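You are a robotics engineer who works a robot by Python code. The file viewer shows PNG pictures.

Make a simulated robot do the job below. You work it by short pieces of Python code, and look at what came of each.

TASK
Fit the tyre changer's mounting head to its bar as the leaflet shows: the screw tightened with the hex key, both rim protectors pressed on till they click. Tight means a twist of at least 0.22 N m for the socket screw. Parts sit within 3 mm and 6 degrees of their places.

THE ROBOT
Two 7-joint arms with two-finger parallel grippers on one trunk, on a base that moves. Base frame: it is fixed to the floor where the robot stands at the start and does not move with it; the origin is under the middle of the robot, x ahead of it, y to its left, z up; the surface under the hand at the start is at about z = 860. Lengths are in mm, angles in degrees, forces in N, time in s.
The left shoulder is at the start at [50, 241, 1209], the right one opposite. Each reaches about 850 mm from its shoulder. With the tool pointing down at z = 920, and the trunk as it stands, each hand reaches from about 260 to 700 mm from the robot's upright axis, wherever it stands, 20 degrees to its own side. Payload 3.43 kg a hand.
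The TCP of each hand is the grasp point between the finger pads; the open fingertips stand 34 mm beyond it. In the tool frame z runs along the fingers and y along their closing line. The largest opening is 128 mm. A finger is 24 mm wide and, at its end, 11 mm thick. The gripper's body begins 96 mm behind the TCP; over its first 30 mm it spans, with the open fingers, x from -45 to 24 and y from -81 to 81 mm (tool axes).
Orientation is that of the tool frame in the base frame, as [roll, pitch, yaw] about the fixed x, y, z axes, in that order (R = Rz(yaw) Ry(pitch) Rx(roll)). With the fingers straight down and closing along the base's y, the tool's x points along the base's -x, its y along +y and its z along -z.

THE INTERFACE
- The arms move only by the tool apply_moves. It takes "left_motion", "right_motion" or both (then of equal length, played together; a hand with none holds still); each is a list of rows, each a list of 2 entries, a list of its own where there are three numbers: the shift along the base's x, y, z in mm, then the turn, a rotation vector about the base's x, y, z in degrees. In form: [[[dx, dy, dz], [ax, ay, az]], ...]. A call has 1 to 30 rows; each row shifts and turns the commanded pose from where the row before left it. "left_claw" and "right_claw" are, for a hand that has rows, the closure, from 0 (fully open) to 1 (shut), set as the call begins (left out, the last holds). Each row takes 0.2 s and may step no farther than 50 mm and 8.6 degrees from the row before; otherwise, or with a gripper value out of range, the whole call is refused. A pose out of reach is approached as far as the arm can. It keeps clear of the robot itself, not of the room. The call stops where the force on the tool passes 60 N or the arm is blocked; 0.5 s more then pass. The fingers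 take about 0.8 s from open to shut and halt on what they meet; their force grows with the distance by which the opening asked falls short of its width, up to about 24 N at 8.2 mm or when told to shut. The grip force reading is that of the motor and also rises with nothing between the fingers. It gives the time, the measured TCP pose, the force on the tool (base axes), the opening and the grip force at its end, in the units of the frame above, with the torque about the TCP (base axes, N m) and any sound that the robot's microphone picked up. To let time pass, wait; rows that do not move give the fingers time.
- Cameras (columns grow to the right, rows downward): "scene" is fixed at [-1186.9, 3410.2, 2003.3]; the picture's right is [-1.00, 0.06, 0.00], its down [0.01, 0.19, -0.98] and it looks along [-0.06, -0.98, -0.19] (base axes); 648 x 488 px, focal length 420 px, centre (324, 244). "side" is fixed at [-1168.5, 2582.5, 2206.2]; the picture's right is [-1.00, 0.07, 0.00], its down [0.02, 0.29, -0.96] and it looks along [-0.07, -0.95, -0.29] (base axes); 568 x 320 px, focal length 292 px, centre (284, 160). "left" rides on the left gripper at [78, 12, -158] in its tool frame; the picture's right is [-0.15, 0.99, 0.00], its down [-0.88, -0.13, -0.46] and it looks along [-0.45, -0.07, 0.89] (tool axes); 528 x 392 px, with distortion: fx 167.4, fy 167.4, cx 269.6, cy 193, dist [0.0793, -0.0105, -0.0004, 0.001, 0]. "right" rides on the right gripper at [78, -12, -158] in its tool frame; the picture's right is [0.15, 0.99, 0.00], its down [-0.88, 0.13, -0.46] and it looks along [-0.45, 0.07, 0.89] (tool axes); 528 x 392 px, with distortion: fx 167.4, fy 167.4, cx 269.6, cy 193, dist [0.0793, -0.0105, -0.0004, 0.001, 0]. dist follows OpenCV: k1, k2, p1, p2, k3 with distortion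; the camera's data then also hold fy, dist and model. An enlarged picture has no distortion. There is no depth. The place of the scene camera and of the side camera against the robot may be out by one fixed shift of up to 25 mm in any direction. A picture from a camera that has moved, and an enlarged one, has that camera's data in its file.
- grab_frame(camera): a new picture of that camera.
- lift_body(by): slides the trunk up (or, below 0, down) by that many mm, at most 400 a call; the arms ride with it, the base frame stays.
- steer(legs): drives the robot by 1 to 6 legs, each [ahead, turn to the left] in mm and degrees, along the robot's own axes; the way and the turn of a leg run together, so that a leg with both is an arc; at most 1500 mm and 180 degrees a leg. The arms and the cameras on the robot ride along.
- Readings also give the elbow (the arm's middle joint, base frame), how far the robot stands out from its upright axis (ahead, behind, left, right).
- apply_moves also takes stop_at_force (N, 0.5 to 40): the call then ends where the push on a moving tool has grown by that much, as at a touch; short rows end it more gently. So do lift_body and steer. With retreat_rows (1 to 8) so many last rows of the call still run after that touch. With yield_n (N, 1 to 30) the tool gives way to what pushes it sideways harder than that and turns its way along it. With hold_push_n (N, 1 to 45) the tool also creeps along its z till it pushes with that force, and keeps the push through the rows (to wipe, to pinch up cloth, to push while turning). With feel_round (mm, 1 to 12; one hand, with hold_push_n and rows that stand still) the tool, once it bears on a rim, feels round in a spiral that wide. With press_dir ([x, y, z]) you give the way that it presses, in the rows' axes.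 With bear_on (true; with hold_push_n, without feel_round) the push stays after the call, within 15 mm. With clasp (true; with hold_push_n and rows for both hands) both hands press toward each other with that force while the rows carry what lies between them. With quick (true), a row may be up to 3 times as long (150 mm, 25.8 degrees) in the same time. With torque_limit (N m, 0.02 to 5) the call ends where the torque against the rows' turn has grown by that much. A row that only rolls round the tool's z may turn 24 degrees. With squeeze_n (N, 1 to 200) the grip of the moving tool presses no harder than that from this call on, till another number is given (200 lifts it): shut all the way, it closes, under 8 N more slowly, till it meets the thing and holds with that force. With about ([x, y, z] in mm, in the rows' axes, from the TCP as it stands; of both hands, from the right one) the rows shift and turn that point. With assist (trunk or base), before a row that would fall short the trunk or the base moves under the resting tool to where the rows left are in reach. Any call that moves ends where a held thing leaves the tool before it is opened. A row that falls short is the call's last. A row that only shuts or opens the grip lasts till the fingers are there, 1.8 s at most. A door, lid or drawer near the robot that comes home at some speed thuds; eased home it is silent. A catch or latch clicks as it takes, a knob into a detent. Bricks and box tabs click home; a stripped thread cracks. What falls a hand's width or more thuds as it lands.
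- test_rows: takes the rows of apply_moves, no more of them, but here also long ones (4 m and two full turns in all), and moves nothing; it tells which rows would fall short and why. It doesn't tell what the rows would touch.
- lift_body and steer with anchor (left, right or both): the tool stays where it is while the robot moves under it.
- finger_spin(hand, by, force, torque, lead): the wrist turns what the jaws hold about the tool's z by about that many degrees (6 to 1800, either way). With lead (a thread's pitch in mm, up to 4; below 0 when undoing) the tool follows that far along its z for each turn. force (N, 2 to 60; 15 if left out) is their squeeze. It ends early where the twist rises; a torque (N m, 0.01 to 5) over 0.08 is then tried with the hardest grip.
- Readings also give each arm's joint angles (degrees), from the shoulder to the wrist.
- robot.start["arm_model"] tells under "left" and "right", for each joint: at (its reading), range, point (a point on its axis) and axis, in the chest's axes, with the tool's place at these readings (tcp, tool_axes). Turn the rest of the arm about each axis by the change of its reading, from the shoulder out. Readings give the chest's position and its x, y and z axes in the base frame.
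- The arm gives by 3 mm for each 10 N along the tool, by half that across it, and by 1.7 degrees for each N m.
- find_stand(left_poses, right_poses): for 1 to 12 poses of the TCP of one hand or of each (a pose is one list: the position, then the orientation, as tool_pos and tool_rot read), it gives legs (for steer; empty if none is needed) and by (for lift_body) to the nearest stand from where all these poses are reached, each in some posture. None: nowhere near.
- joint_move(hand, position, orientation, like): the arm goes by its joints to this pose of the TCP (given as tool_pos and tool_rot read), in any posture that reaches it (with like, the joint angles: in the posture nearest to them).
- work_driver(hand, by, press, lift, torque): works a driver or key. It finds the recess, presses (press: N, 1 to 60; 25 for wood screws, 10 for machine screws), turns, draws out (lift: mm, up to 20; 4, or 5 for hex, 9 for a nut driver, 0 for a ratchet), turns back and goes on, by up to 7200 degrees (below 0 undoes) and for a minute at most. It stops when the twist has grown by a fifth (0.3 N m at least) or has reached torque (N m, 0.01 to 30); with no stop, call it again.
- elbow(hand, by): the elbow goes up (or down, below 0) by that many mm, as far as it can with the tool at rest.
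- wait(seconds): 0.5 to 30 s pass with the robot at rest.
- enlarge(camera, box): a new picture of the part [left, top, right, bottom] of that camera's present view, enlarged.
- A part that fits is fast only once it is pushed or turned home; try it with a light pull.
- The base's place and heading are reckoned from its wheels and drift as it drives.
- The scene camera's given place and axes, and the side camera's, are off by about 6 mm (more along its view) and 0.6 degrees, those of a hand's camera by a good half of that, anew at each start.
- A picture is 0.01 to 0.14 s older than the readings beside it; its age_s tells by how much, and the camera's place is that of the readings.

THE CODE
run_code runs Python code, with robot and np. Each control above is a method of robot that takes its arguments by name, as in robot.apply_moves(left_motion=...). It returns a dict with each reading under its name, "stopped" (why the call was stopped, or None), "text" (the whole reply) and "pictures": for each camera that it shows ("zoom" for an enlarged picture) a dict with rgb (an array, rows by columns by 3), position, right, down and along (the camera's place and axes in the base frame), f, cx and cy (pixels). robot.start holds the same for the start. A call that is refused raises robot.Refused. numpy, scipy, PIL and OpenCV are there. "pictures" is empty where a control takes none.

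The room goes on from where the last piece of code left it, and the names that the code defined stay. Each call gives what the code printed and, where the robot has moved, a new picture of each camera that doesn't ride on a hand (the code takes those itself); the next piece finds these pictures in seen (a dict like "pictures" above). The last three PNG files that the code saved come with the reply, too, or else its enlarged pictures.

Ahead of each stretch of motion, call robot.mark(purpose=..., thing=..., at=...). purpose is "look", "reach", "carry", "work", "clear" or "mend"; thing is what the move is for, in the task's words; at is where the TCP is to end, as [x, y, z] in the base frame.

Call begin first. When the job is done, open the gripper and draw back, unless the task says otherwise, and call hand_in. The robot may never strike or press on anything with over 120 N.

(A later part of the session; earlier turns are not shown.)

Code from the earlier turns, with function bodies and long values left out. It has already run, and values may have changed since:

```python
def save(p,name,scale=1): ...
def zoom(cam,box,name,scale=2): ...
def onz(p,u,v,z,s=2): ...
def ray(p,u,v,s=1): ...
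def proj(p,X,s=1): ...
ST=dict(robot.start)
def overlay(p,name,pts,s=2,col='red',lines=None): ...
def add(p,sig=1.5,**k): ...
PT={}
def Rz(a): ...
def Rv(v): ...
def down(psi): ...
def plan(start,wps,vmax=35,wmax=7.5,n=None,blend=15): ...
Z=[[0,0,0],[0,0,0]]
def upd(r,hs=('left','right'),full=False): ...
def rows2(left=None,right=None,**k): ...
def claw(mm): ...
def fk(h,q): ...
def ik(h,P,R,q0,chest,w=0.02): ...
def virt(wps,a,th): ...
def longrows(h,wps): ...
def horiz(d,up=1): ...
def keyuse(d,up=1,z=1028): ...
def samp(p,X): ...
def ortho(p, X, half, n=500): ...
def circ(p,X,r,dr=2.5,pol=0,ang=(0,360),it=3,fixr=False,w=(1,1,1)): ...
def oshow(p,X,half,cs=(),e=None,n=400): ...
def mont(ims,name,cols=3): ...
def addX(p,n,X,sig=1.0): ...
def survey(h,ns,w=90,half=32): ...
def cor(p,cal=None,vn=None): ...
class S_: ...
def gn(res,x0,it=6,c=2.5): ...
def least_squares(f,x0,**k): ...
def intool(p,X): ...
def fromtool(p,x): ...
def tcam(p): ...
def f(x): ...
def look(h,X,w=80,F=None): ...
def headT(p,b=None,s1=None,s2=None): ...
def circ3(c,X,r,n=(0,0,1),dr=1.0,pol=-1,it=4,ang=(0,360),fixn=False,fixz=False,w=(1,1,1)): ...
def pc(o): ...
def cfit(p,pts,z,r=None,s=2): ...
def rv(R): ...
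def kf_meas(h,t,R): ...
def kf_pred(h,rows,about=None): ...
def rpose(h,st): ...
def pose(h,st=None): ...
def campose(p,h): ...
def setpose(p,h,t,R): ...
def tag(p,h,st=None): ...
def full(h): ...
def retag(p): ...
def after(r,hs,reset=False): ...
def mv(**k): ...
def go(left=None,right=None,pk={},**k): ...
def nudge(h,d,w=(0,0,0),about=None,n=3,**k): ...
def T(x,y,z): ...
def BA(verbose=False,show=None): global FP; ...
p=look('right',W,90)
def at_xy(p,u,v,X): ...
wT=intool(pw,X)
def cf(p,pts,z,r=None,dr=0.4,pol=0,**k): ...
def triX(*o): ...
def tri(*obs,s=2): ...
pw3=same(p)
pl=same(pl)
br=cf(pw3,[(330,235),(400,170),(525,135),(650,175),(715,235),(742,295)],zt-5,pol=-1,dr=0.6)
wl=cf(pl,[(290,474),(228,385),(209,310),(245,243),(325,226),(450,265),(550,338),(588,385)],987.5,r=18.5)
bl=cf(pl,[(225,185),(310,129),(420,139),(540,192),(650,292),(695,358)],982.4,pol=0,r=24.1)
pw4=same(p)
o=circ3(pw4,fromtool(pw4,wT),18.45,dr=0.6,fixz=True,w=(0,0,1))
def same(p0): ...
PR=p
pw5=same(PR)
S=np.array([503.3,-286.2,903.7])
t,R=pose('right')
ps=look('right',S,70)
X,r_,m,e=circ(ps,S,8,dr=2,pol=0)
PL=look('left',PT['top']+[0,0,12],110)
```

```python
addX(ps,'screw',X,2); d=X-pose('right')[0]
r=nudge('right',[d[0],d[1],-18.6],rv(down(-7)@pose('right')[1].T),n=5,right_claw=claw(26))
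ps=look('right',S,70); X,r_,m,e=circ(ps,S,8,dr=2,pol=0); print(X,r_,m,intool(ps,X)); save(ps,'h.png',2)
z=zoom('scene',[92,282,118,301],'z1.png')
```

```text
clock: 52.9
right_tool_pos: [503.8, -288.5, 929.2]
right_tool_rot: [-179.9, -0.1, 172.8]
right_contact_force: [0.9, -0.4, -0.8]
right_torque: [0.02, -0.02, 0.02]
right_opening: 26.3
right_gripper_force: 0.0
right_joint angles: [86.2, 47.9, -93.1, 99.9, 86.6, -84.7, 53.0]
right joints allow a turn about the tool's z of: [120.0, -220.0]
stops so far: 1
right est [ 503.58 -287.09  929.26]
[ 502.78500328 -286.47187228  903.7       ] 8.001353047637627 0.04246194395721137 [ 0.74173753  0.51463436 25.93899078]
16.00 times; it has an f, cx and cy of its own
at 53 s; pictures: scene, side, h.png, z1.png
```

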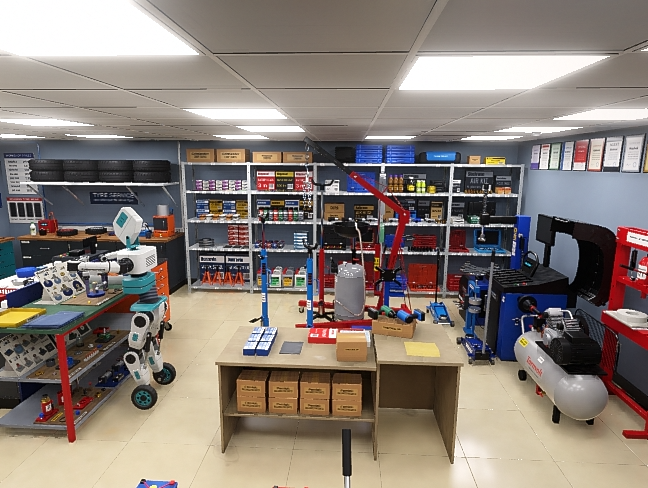

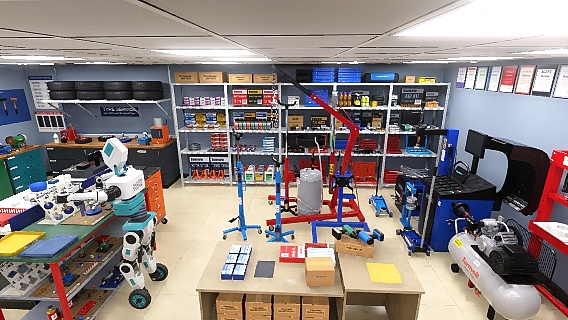

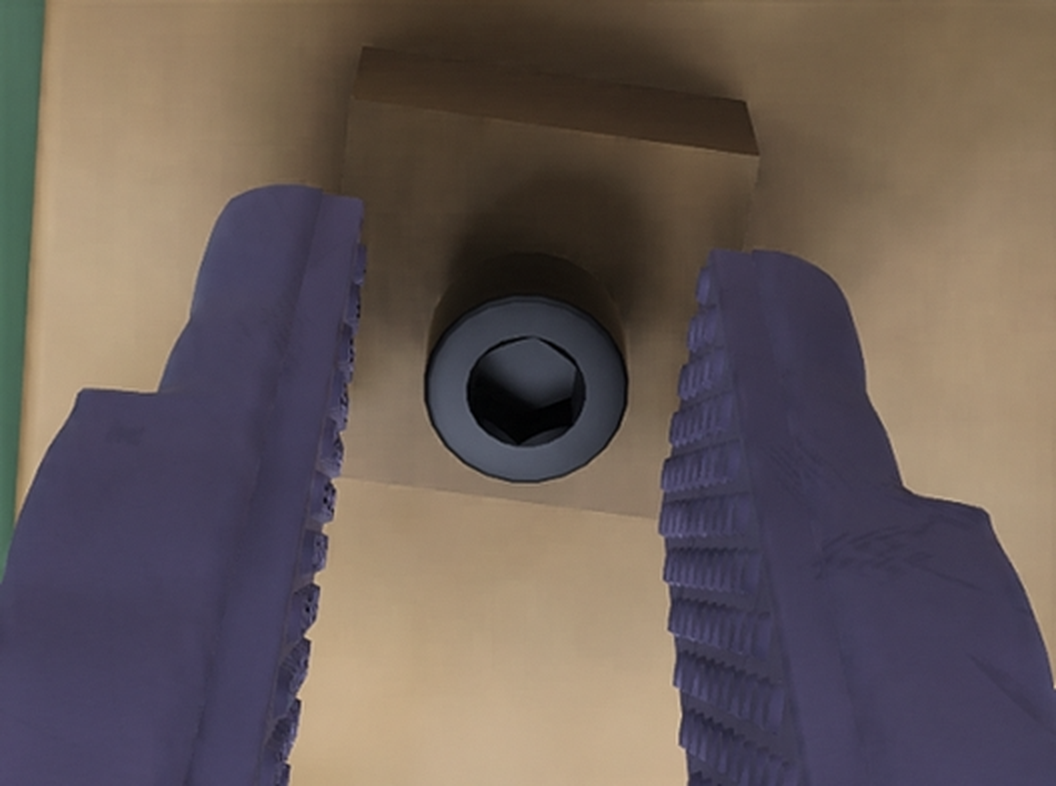

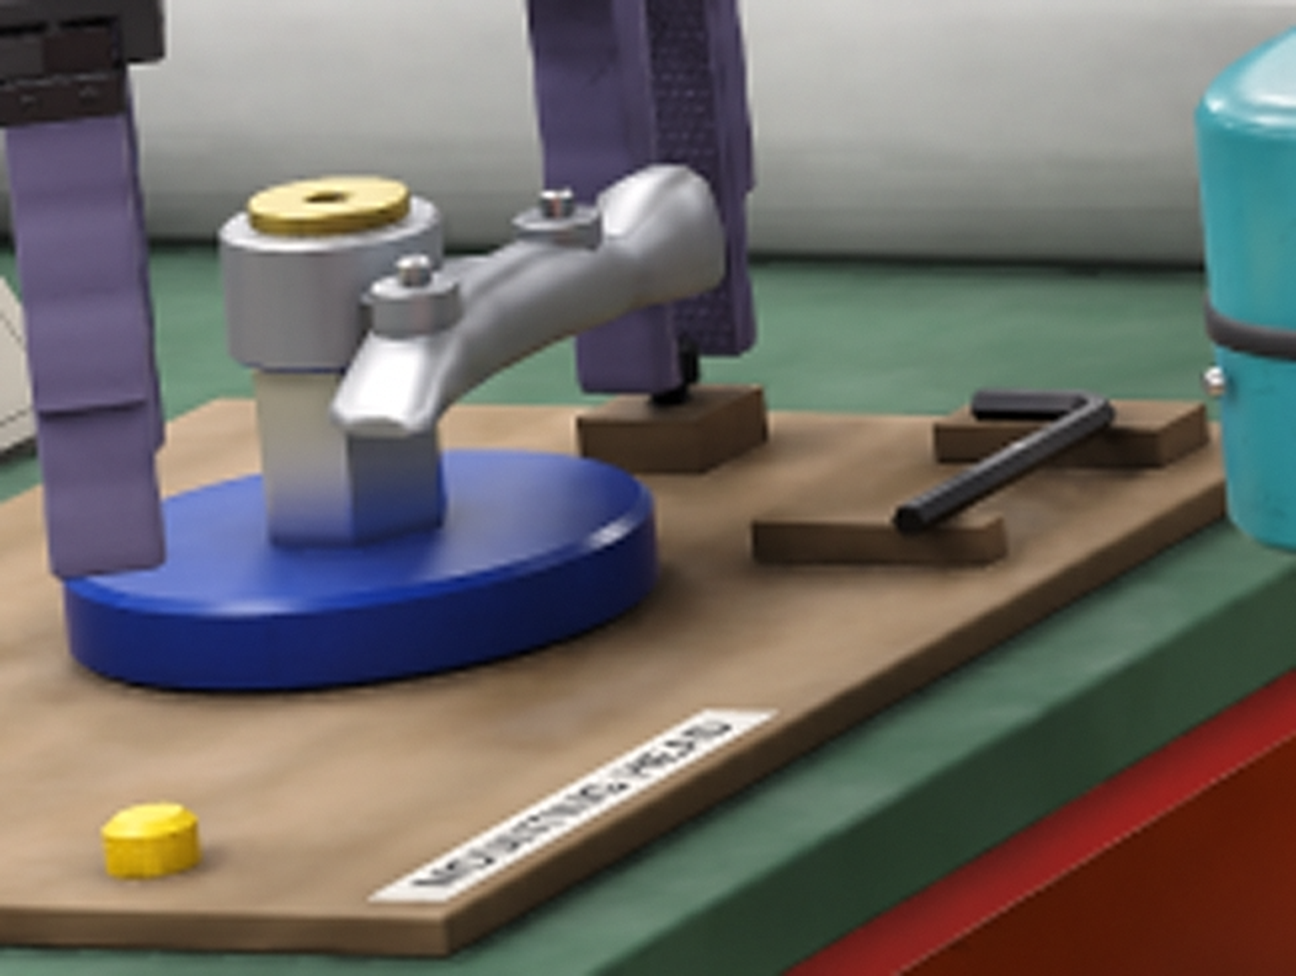

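```python
r=mv(right_motion=[T(-0.7,0.55,0),Z,Z,Z,Z],right_claw=1.0,squeeze_n=16)
ps1=same(ps); X,r_,m,e=circ(ps1,X,8,dr=1.5,pol=0); sT=intool(ps1,X); print(X,r_,m,sT)
if 12<ST['right_opening']<18 and ST['right_gripper_force']>8:
    HOLE=np.array([521.5,-142.8,988.2])
    robot.mark(purpose='carry',thing='socket screw',at=[521.5,-142.8,1037])
    t,R=pose('right'); Pt=np.array([HOLE[0],HOLE[1],1056])
    r=go(right=[(t+[0,0,55],R),(t+[3,15,125],R),(Pt+[-3,-25,8],R),(Pt,down(-7))],pk=dict(vmax=28,blend=10))
    ps2=same(ps); save(ps2,'h.png',2); X,r_,m,e=circ(ps2,fromtool(ps2,sT),8,dr=1.0,pol=0); print(X,r_,m,intool(ps2,X))
    pl=look('left',HOLE+[0,0,12],150); save(pl,'hl.png',2); z=zoom('scene',[86,274,112,293],'z1.png')
```

```text
clock: 54.9
right_tool_pos: [502.6, -286.7, 928.4]
right_tool_rot: [-179.9, -0.1, 172.8]
right_contact_force: [0.3, -0.7, 0.5]
right_mean force: [0.06, 0.01, 0.1]
right_torque: [0.0, -0.02, 0.03]
right_opening: 15.3
right_gripper_force: 16.0
right_joint angles: [86.2, 47.8, -93.1, 99.9, 86.5, -84.7, 53.2]
right joints allow a turn about the tool's z of: [120.0, -220.0]
stops so far: 1
right est [ 502.74 -286.54  929.43]
[ 502.79960093 -286.76424271  903.7       ] 7.996697559159228 0.0626133433752285 [-0.15959817 -0.20905426 25.92620372]
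clock: 57.7
right_tool_pos: [519.9, -142.6, 1053.8]
right_tool_rot: [179.8, 0.2, 172.8]
right_contact_force: [-0.4, -0.3, 0.0]
right_torque: [0.01, 0.02, 0.05]
right_opening: 15.3
right_gripper_force: 15.7
right_joint angles: [99.0, 25.2, -87.4, 91.4, 98.2, -95.9, 67.6]
right joints allow a turn about the tool's z of: [100.0, -240.0]
stops so far: 1
right est [ 520.94 -142.73 1055.23]
[ 521.10474603 -142.83862513 1029.09991754] 8.064125017143015 0.08152134003338407 [-0.11536417 -0.24764139 25.92607065]
16.00 times; it has an f, cx and cy of its own
at 58 s; pictures: scene, side, h.png, hl.png, z1.png
```

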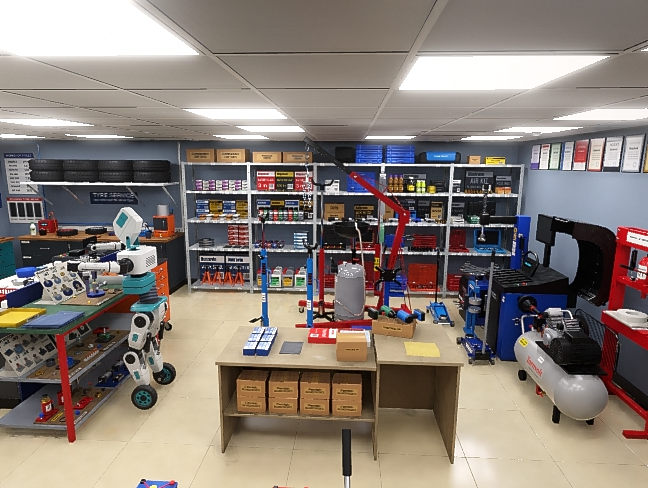

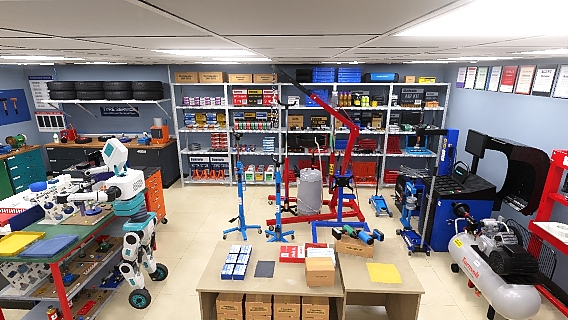

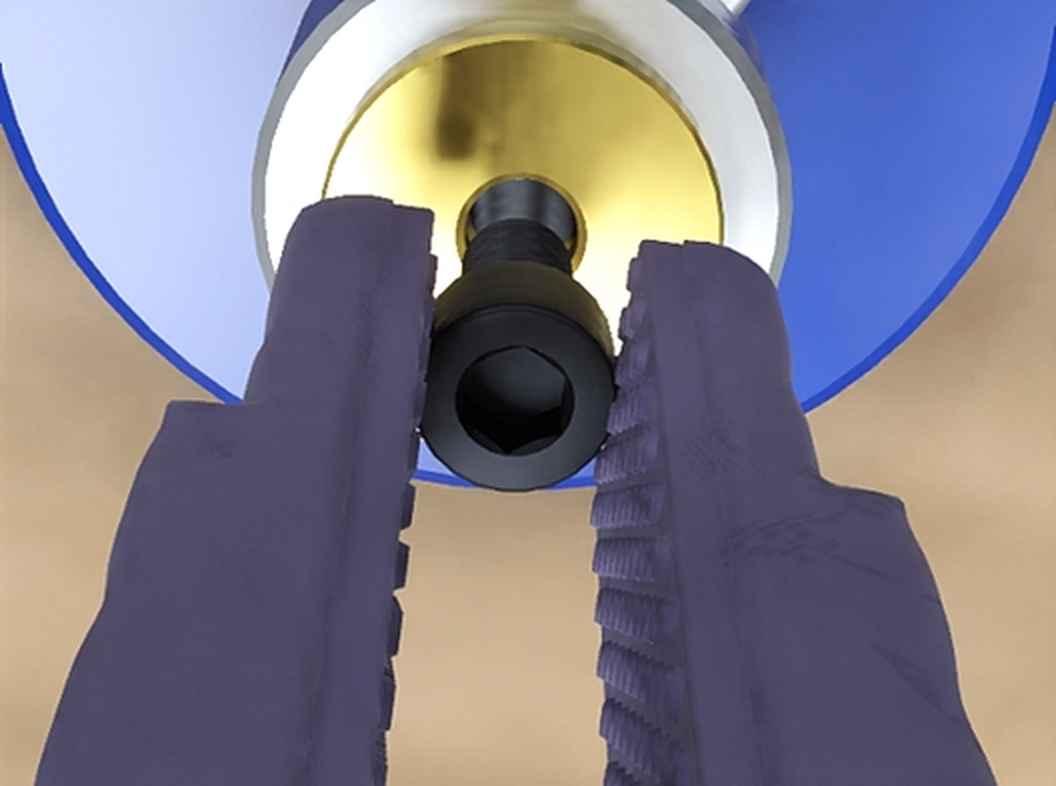

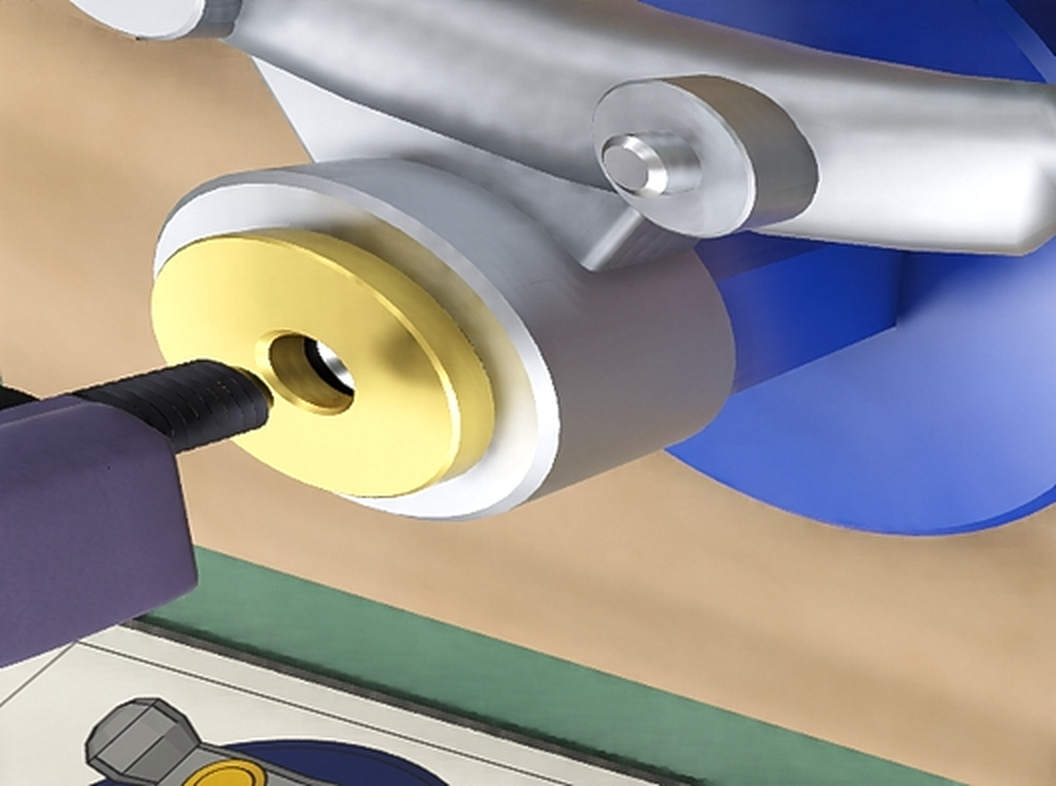

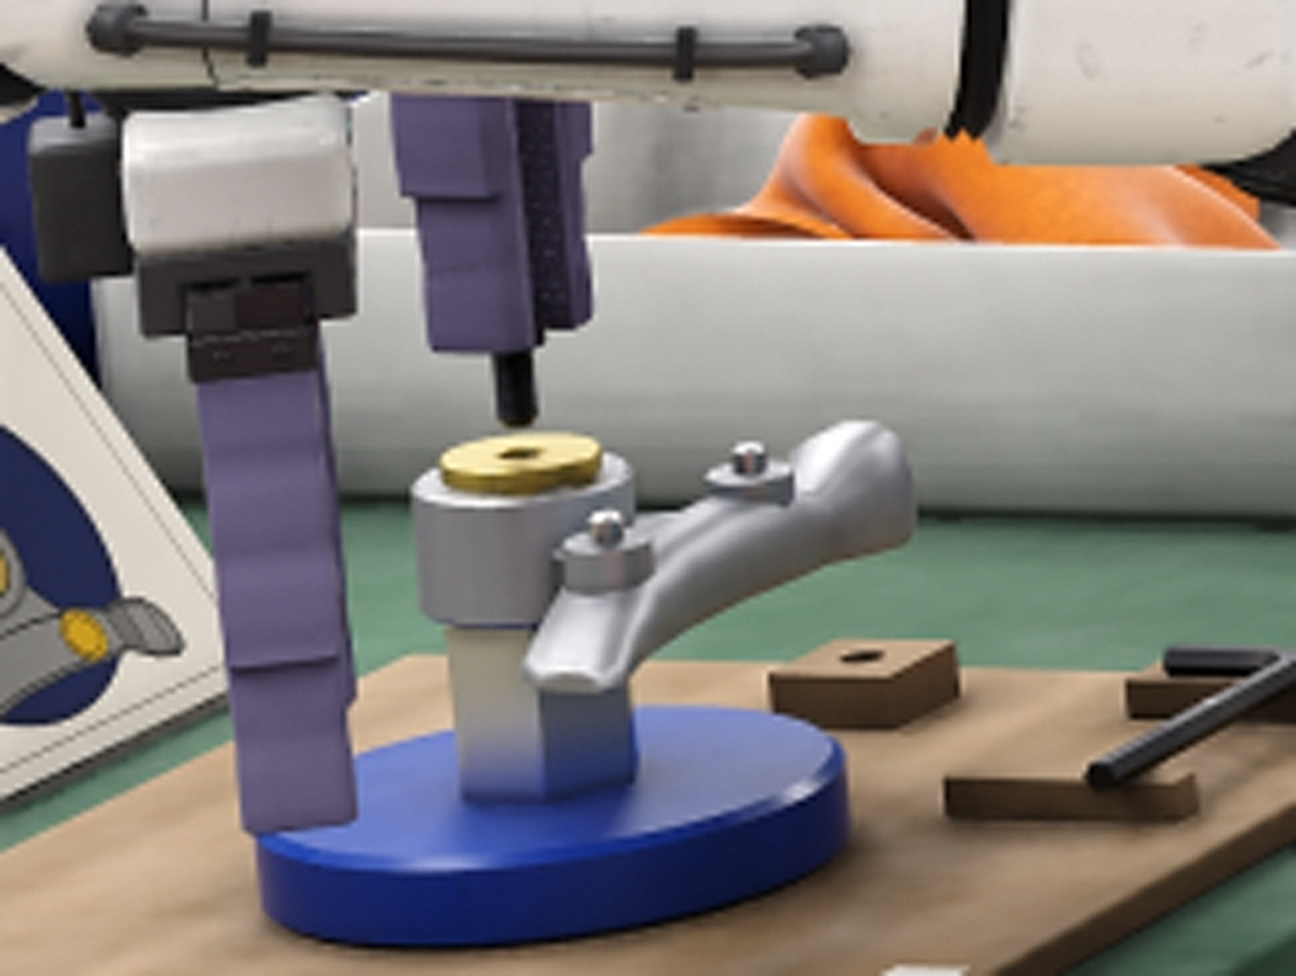

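```python
wr=cf(ps2,[(460,255),(458,222),(480,186),(522,174),(565,190),(586,232),(578,262)],988.4,pol=1)
C,r0,_=cfit(pl,[(153,305),(235,237),(400,315),(452,430),(380,497)],988.4); wl=circ(pl,C,18.5,dr=0.5,pol=0,it=1)[0]
Wc=triX((ps2,wr),(pl,wl)); print(Wc)
def plane(p,a,b):
    o,d1=ray(cor(p),*a,2); _,d2=ray(cor(p),*b,2); n=np.cross(d1,d2); return o,n/np.linalg.norm(n)
for a,b in (((110,380),(205,359)),((180,452),(262,427))):
    o_,n=plane(pl,a,b); print(n.round(3),[round((np.array([wl[0],wl[1],z])-o_)@n,2) for z in (1001,1015)])
for u,v in ((464,262),(572,262)):
    o_,d=ray(cor(ps2),u,v,2); n=np.cross(d,[0,0,1]); n/=np.linalg.norm(n); print(n.round(3),round((wr-o_)@n,2))
print(X)
```

```text
[ 521.99 -142.51  988.4 ] 6.14 0.019
(array([ 521.48, -142.62,  988.62]), [0.42, 0.42])
[0.884 0.465 0.042] [np.float64(5.21), np.float64(5.8)]
[0.851 0.524 0.009] [np.float64(-4.57), np.float64(-4.44)]
[-0.059 -0.998  0.   ] -5.17
[ 0.063 -0.998  0.   ] 4.64
[ 521.10474603 -142.83862513 1029.09991754]
at 58 s; pictures: none, as the robot has not moved
```

```python
r=mv(right_motion=[T(0.4,0.25,-3),T(0,0,-4),T(0,0,-3)]+[T(0,0,-2.5)]*3+[T(0,0,-1.2)]*6,stop_at_force=3)
ps3=same(ps); save(ps3,'h.png',2); X,r_,m,e=circ(ps3,fromtool(ps3,sT),8,dr=1.0,pol=0); print(X,r_,m,intool(ps3,X))
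pl=same(pl); save(pl,'hl.png',2); z=zoom('scene',[86,274,112,293],'z1.png')
```

```text
clock: 60.5
right_tool_pos: [521.8, -142.1, 1031.6]
right_tool_rot: [179.7, 0.3, 172.8]
right_contact_force: [-1.0, 0.1, -0.8]
right_torque: [-0.01, -0.01, -0.03]
right_opening: 15.3
right_gripper_force: 16.2
right_joint angles: [96.6, 25.5, -88.4, 92.1, 96.0, -93.9, 67.6]
right joints allow a turn about the tool's z of: [100.0, -240.0]
stops so far: 1
right est [ 521.46 -142.3  1030.61]
[ 520.90507662 -142.21233649 1004.82501219] 8.103790120656702 0.06355341346775667 [ 0.68655035 -0.1362244  25.92366697]
16.00 times; it has an f, cx and cy of its own
at 60 s; pictures: scene, side, h.png, hl.png, z1.png
```

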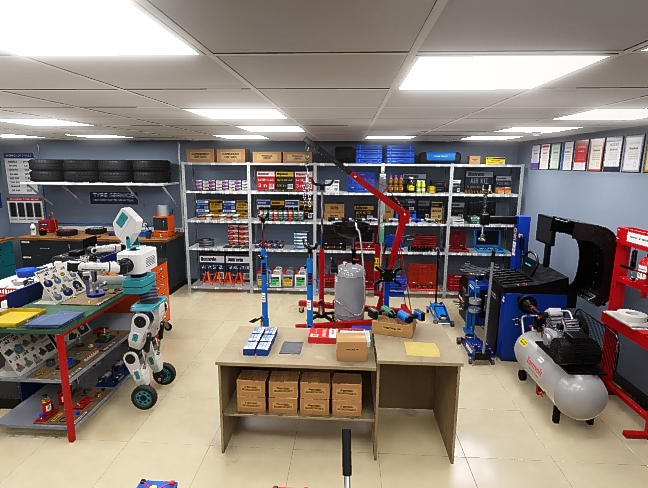

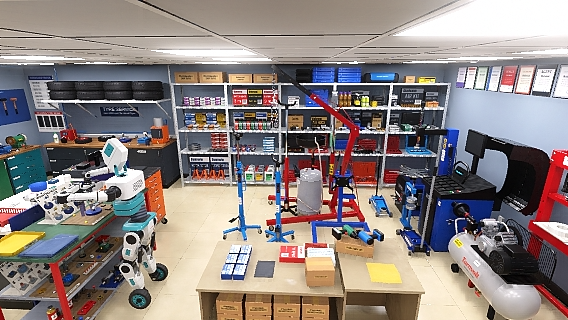

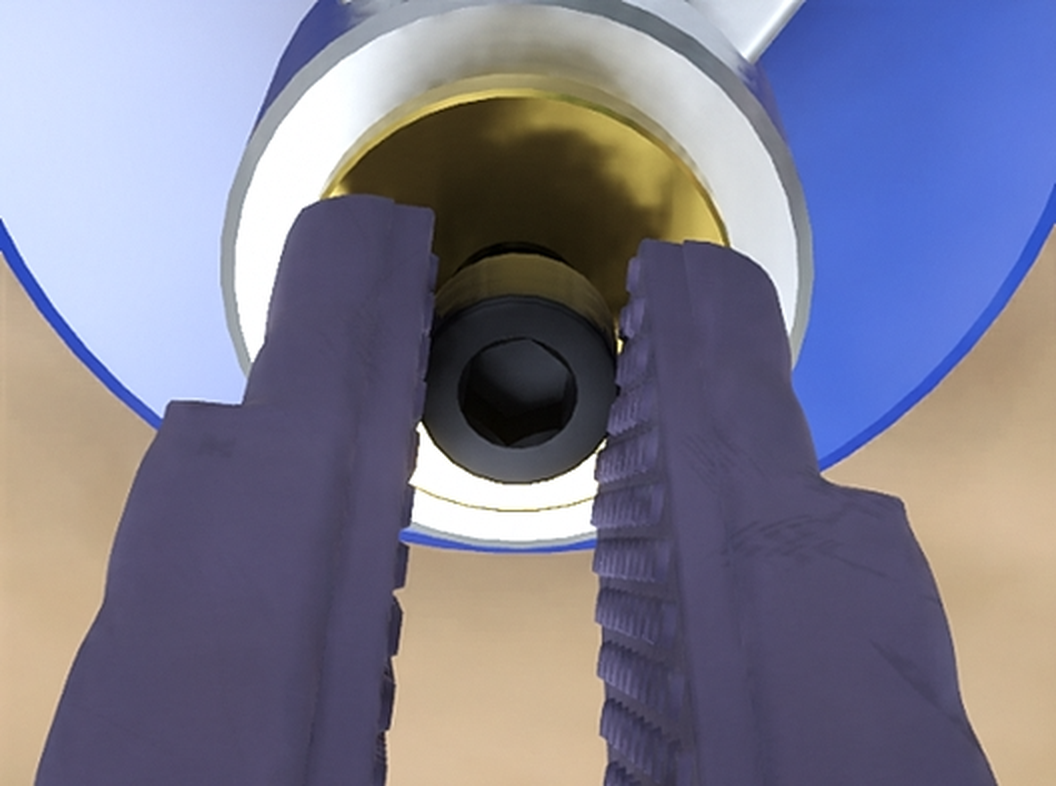

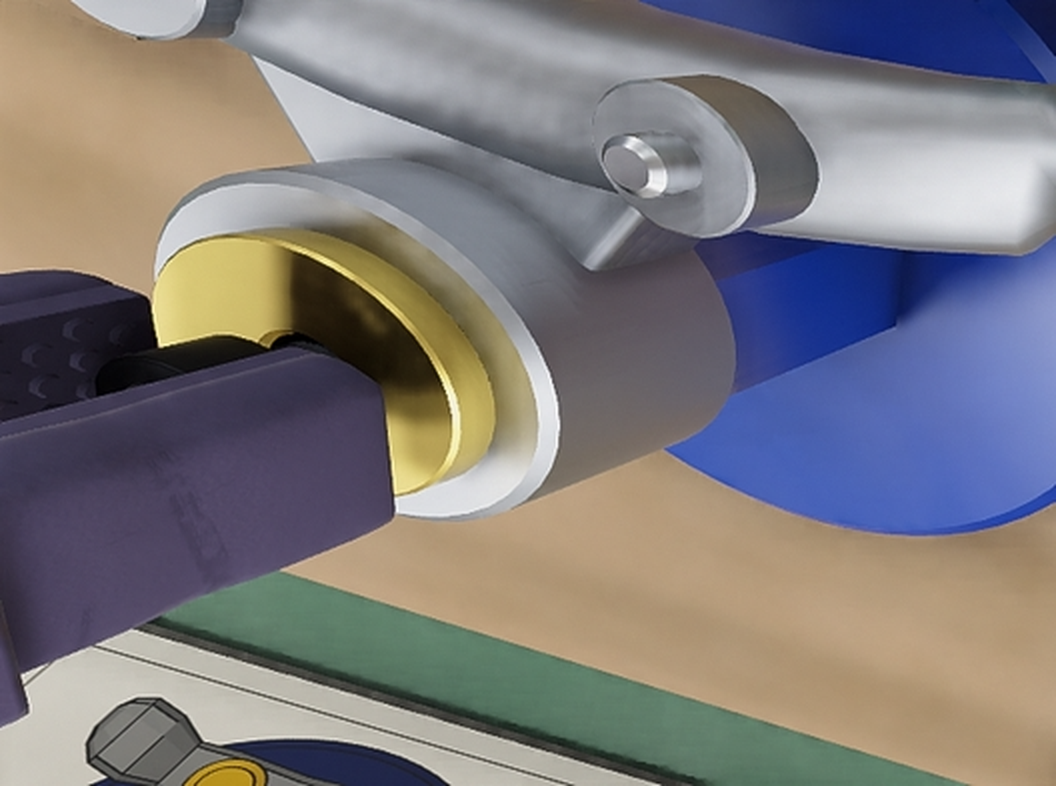

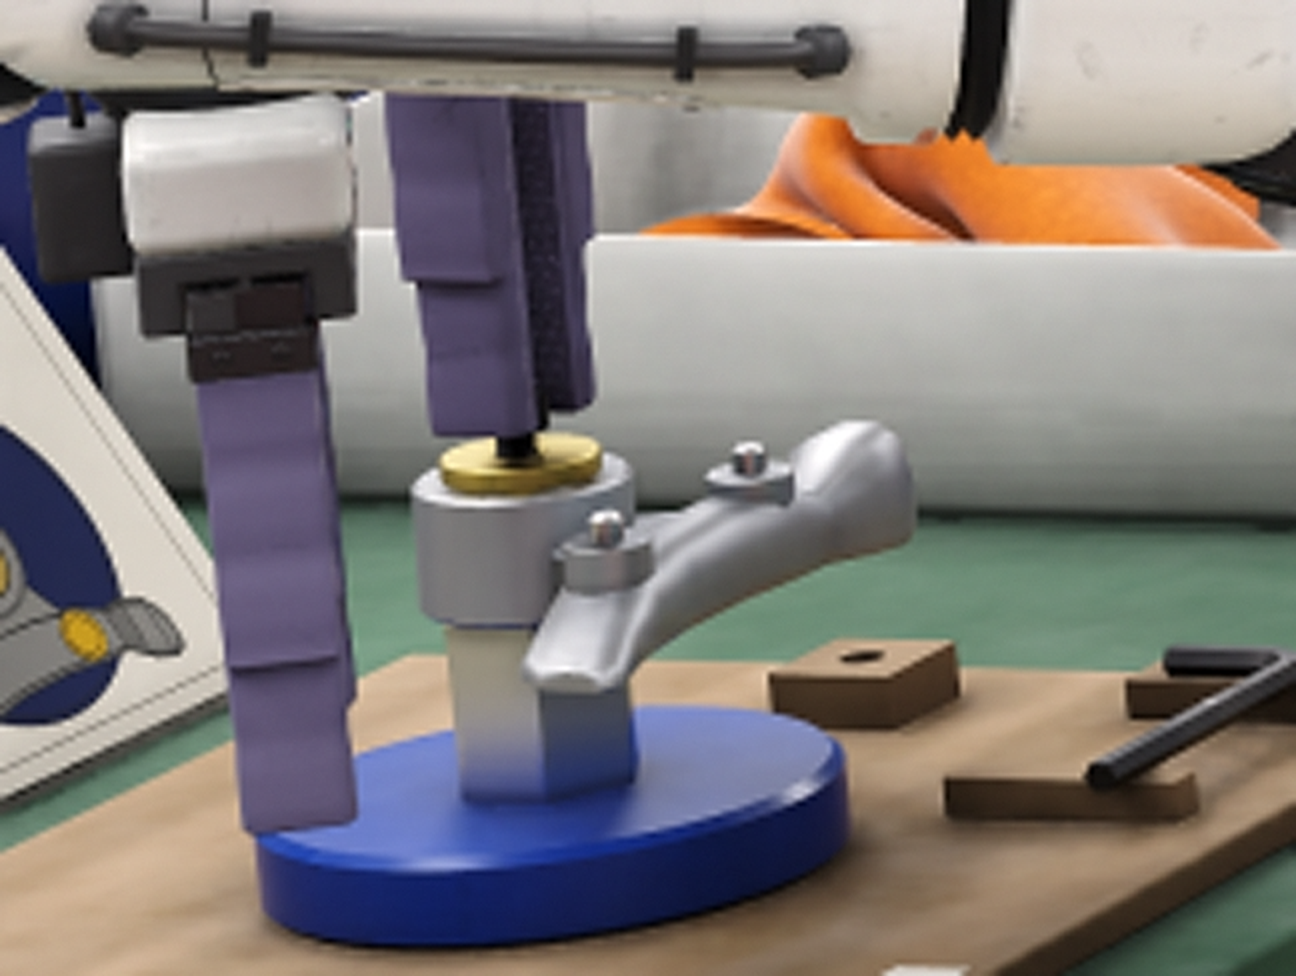

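```python
def avgpic(p,n=6):
    q=same(p); q['rgb']=np.mean([same(p)['rgb'].astype(float) for i in range(n)],0); return q
def bright(p,name,g=0.5,s=2):
    save(dict(rgb=255*(np.asarray(p['rgb'])/255.)**g),name,s)
pz=avgpic(look('right',X,36)); bright(pz,'h.png')
pc(circ3(pz,X,8.05,dr=0.5,fixz=True,pol=0)); pc(circ3(pz,X,4.7,dr=0.5,fixz=True,pol=1))
wr=cf(ps3,[(335,195),(400,125),(520,96),(640,135),(705,200),(722,238)],988.4,pol=1)
wr=cf(ps3,[(415,489),(460,506),(510,511),(560,507),(592,498)],988.4,r=18.8,pol=0)
pl2=avgpic(look('left',[521.5,-142.6,997],70)); bright(pl2,'hl.png')
```

```text
[ 520.88 -142.19 1004.83] tilt [-1.43  0.83] r 8.07 m 0.035
[ 521.09 -142.22 1004.83] tilt [-0.33 -0.42] r 4.74 m 0.012
   [ 520.49 -142.17  988.4 ] 18.57 0.071
   [ 520.67 -142.29  988.4 ] 18.8 0.097
at 60 s; pictures: h.png, hl.png
```

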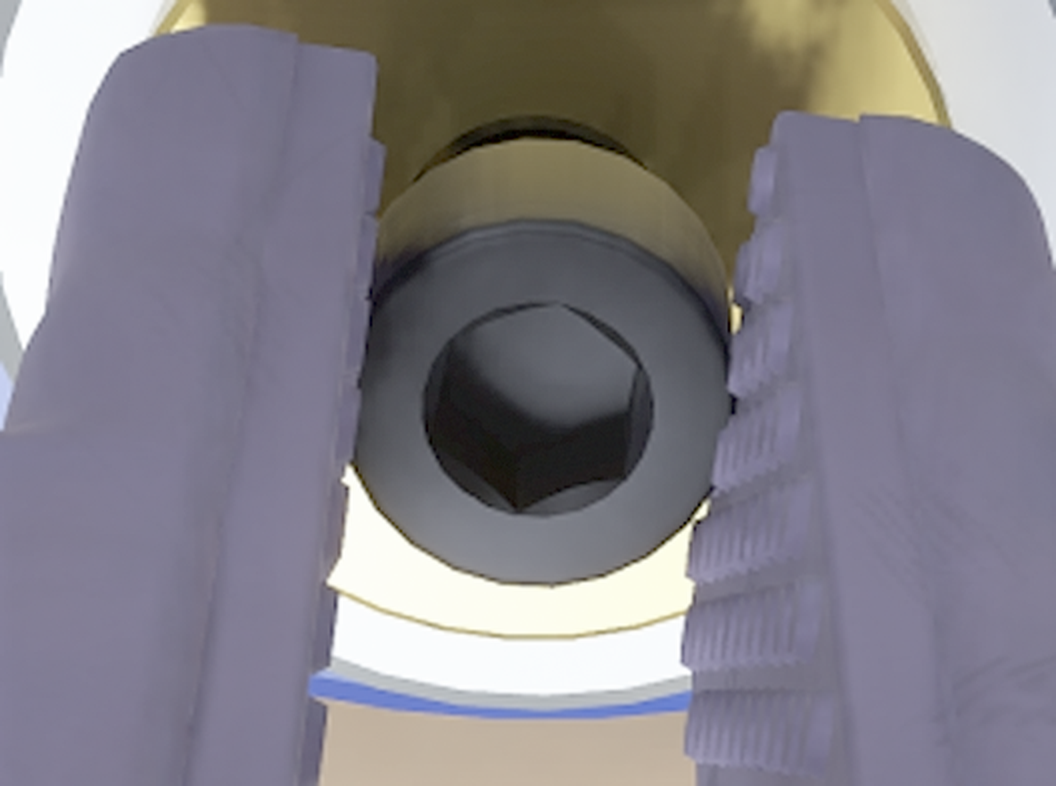

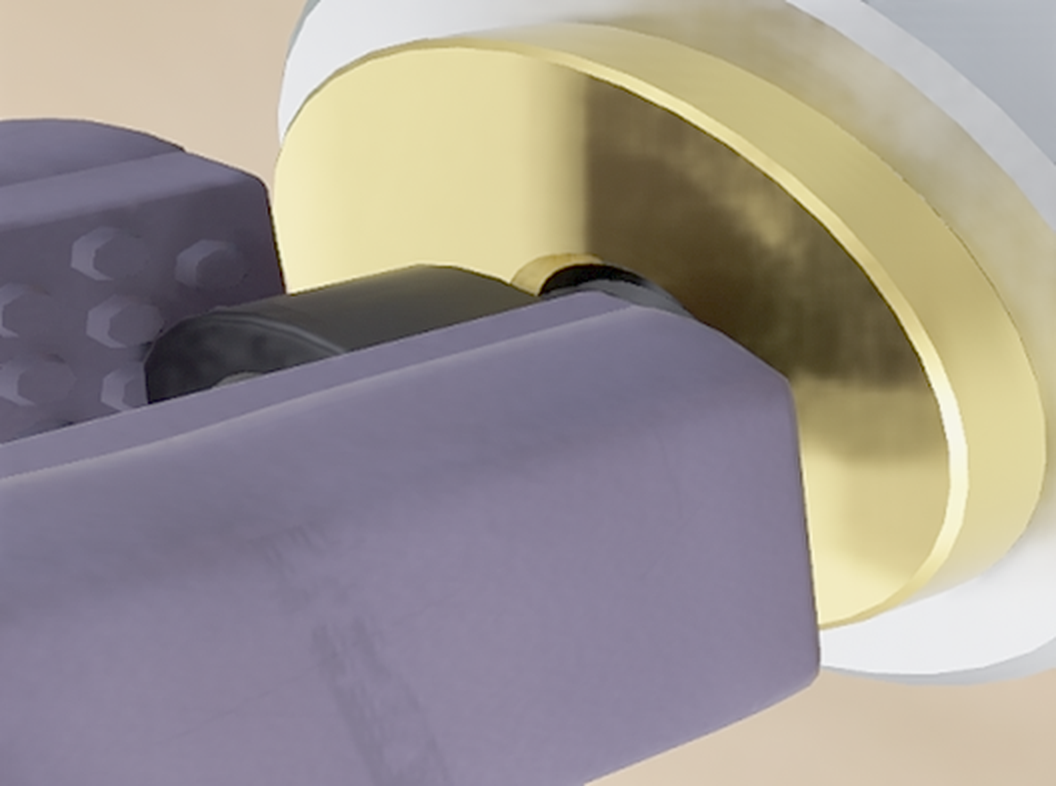

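```python
r=mv(right_motion=[T(-0.5,0,-1)]+[T(0,0,-1)]*6,stop_at_force=3)
ps3=same(ps); save(ps3,'h.png',2); X,r_,m,e=circ(ps3,fromtool(ps3,sT),8,dr=1.0,pol=0); print(X,r_,m,intool(ps3,X))
pl2=avgpic(pl2); bright(pl2,'hl.png')
```

```text
clock: 61.5
right_tool_pos: [519.7, -143.1, 1030.0]
right_tool_rot: [179.7, 0.3, 172.8]
right_contact_force: [0.5, -0.4, 0.3]
right_torque: [0.0, -0.04, 0.0]
right_opening: 15.3
right_gripper_force: 15.6
right_joint angles: [96.6, 25.6, -88.4, 92.2, 95.9, -93.8, 67.7]
right joints allow a turn about the tool's z of: [100.0, -240.0]
stops so far: 1
stopped in row 3 (right hand): the force on the tool changed by as much as was asked; the commanded pose now lies on the row's line, as far along as the tool got
right est [ 519.7 -143.1 1030. ]
[ 520.00817226 -143.35077882 1004.42027044] 8.05365867827838 0.05838920408337955 [ 0.67351978 -0.23539392 25.92242144]
at 61 s; pictures: scene, side, h.png, hl.png
```

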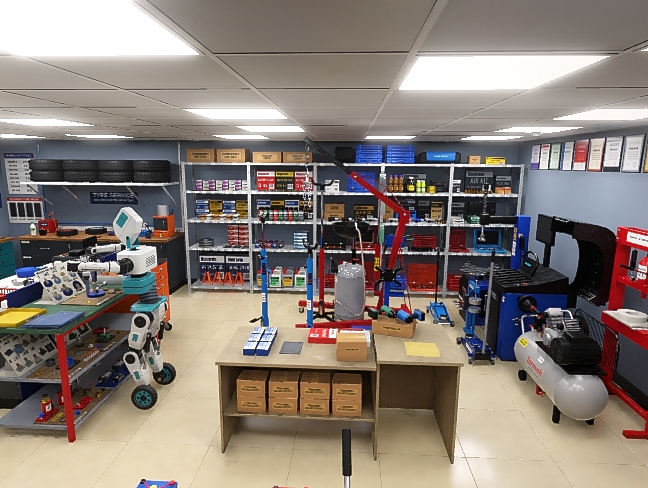

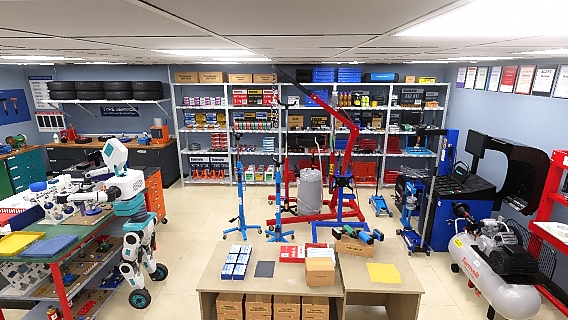

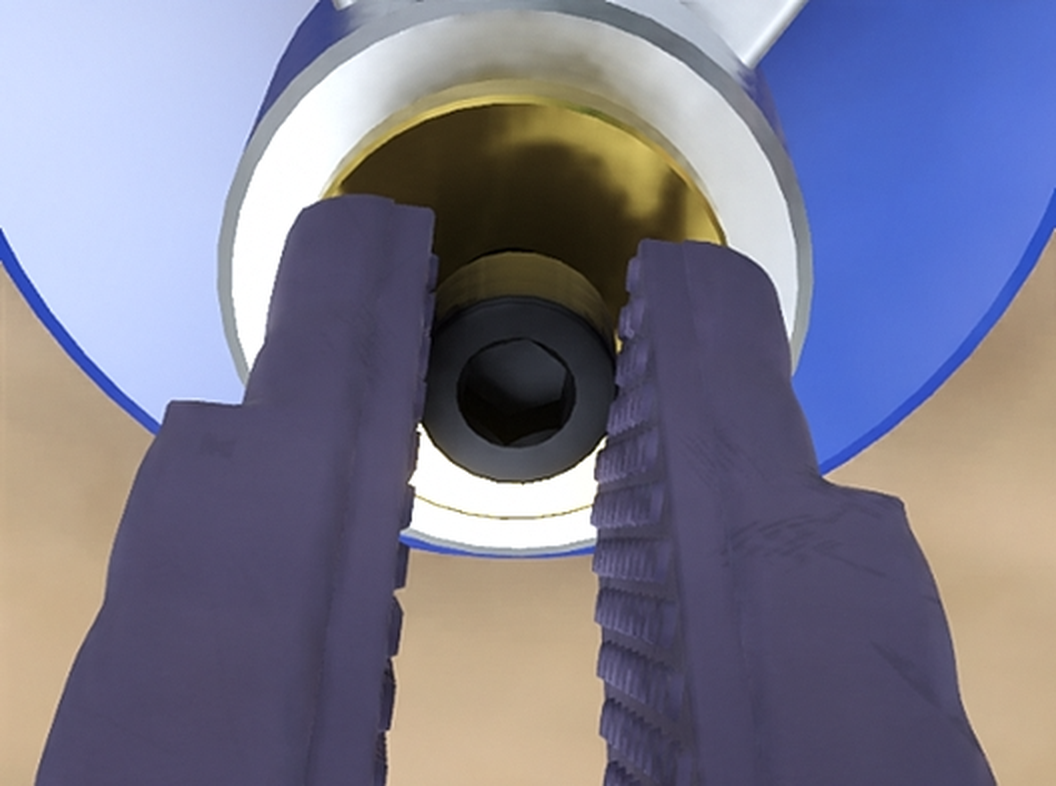

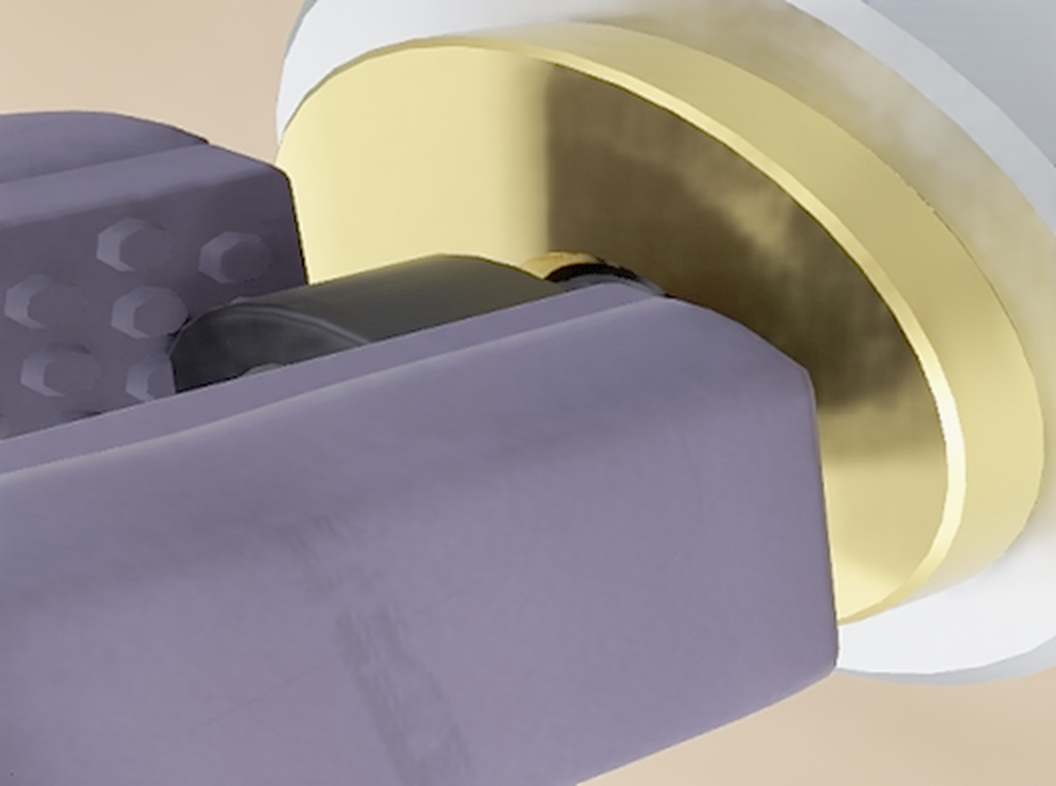

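```python
robot.mark(purpose='work',thing='socket screw',at=[521,-142.6,1024])
r=robot.finger_spin(hand='right',by=1700,force=12,torque=0.05,lead=1.5); after(r,['right'],reset=True)
pl2=avgpic(pl2); bright(pl2,'hl.png'); ps4=avgpic(ps); bright(ps4,'h.png',0.7); z=zoom('scene',[86,274,112,293],'z1.png')
```

```text
clock: 123.5
right_tool_pos: [521.8, -142.9, 1025.4]
right_tool_rot: [180.0, 0.7, -132.5]
right_contact_force: [0.1, -0.3, 0.4]
right_mean force: [0.1, -0.04, 0.05]
right_torque: [0.0, 0.04, 0.0]
right_opening: 25.2
right_gripper_force: 0.0
right_joint angles: [76.4, 21.2, -62.2, 92.5, 77.3, -112.1, 11.8]
stops so far: 1
fingers rolled: 1439.0
strokes: 10
stopped: the twist at the wrist rose to the torque asked for
right est [ 521.8 -142.9 1025.4]
16.00 times; it has an f, cx and cy of its own
at 124 s; pictures: scene, side, hl.png, h.png, z1.png
```

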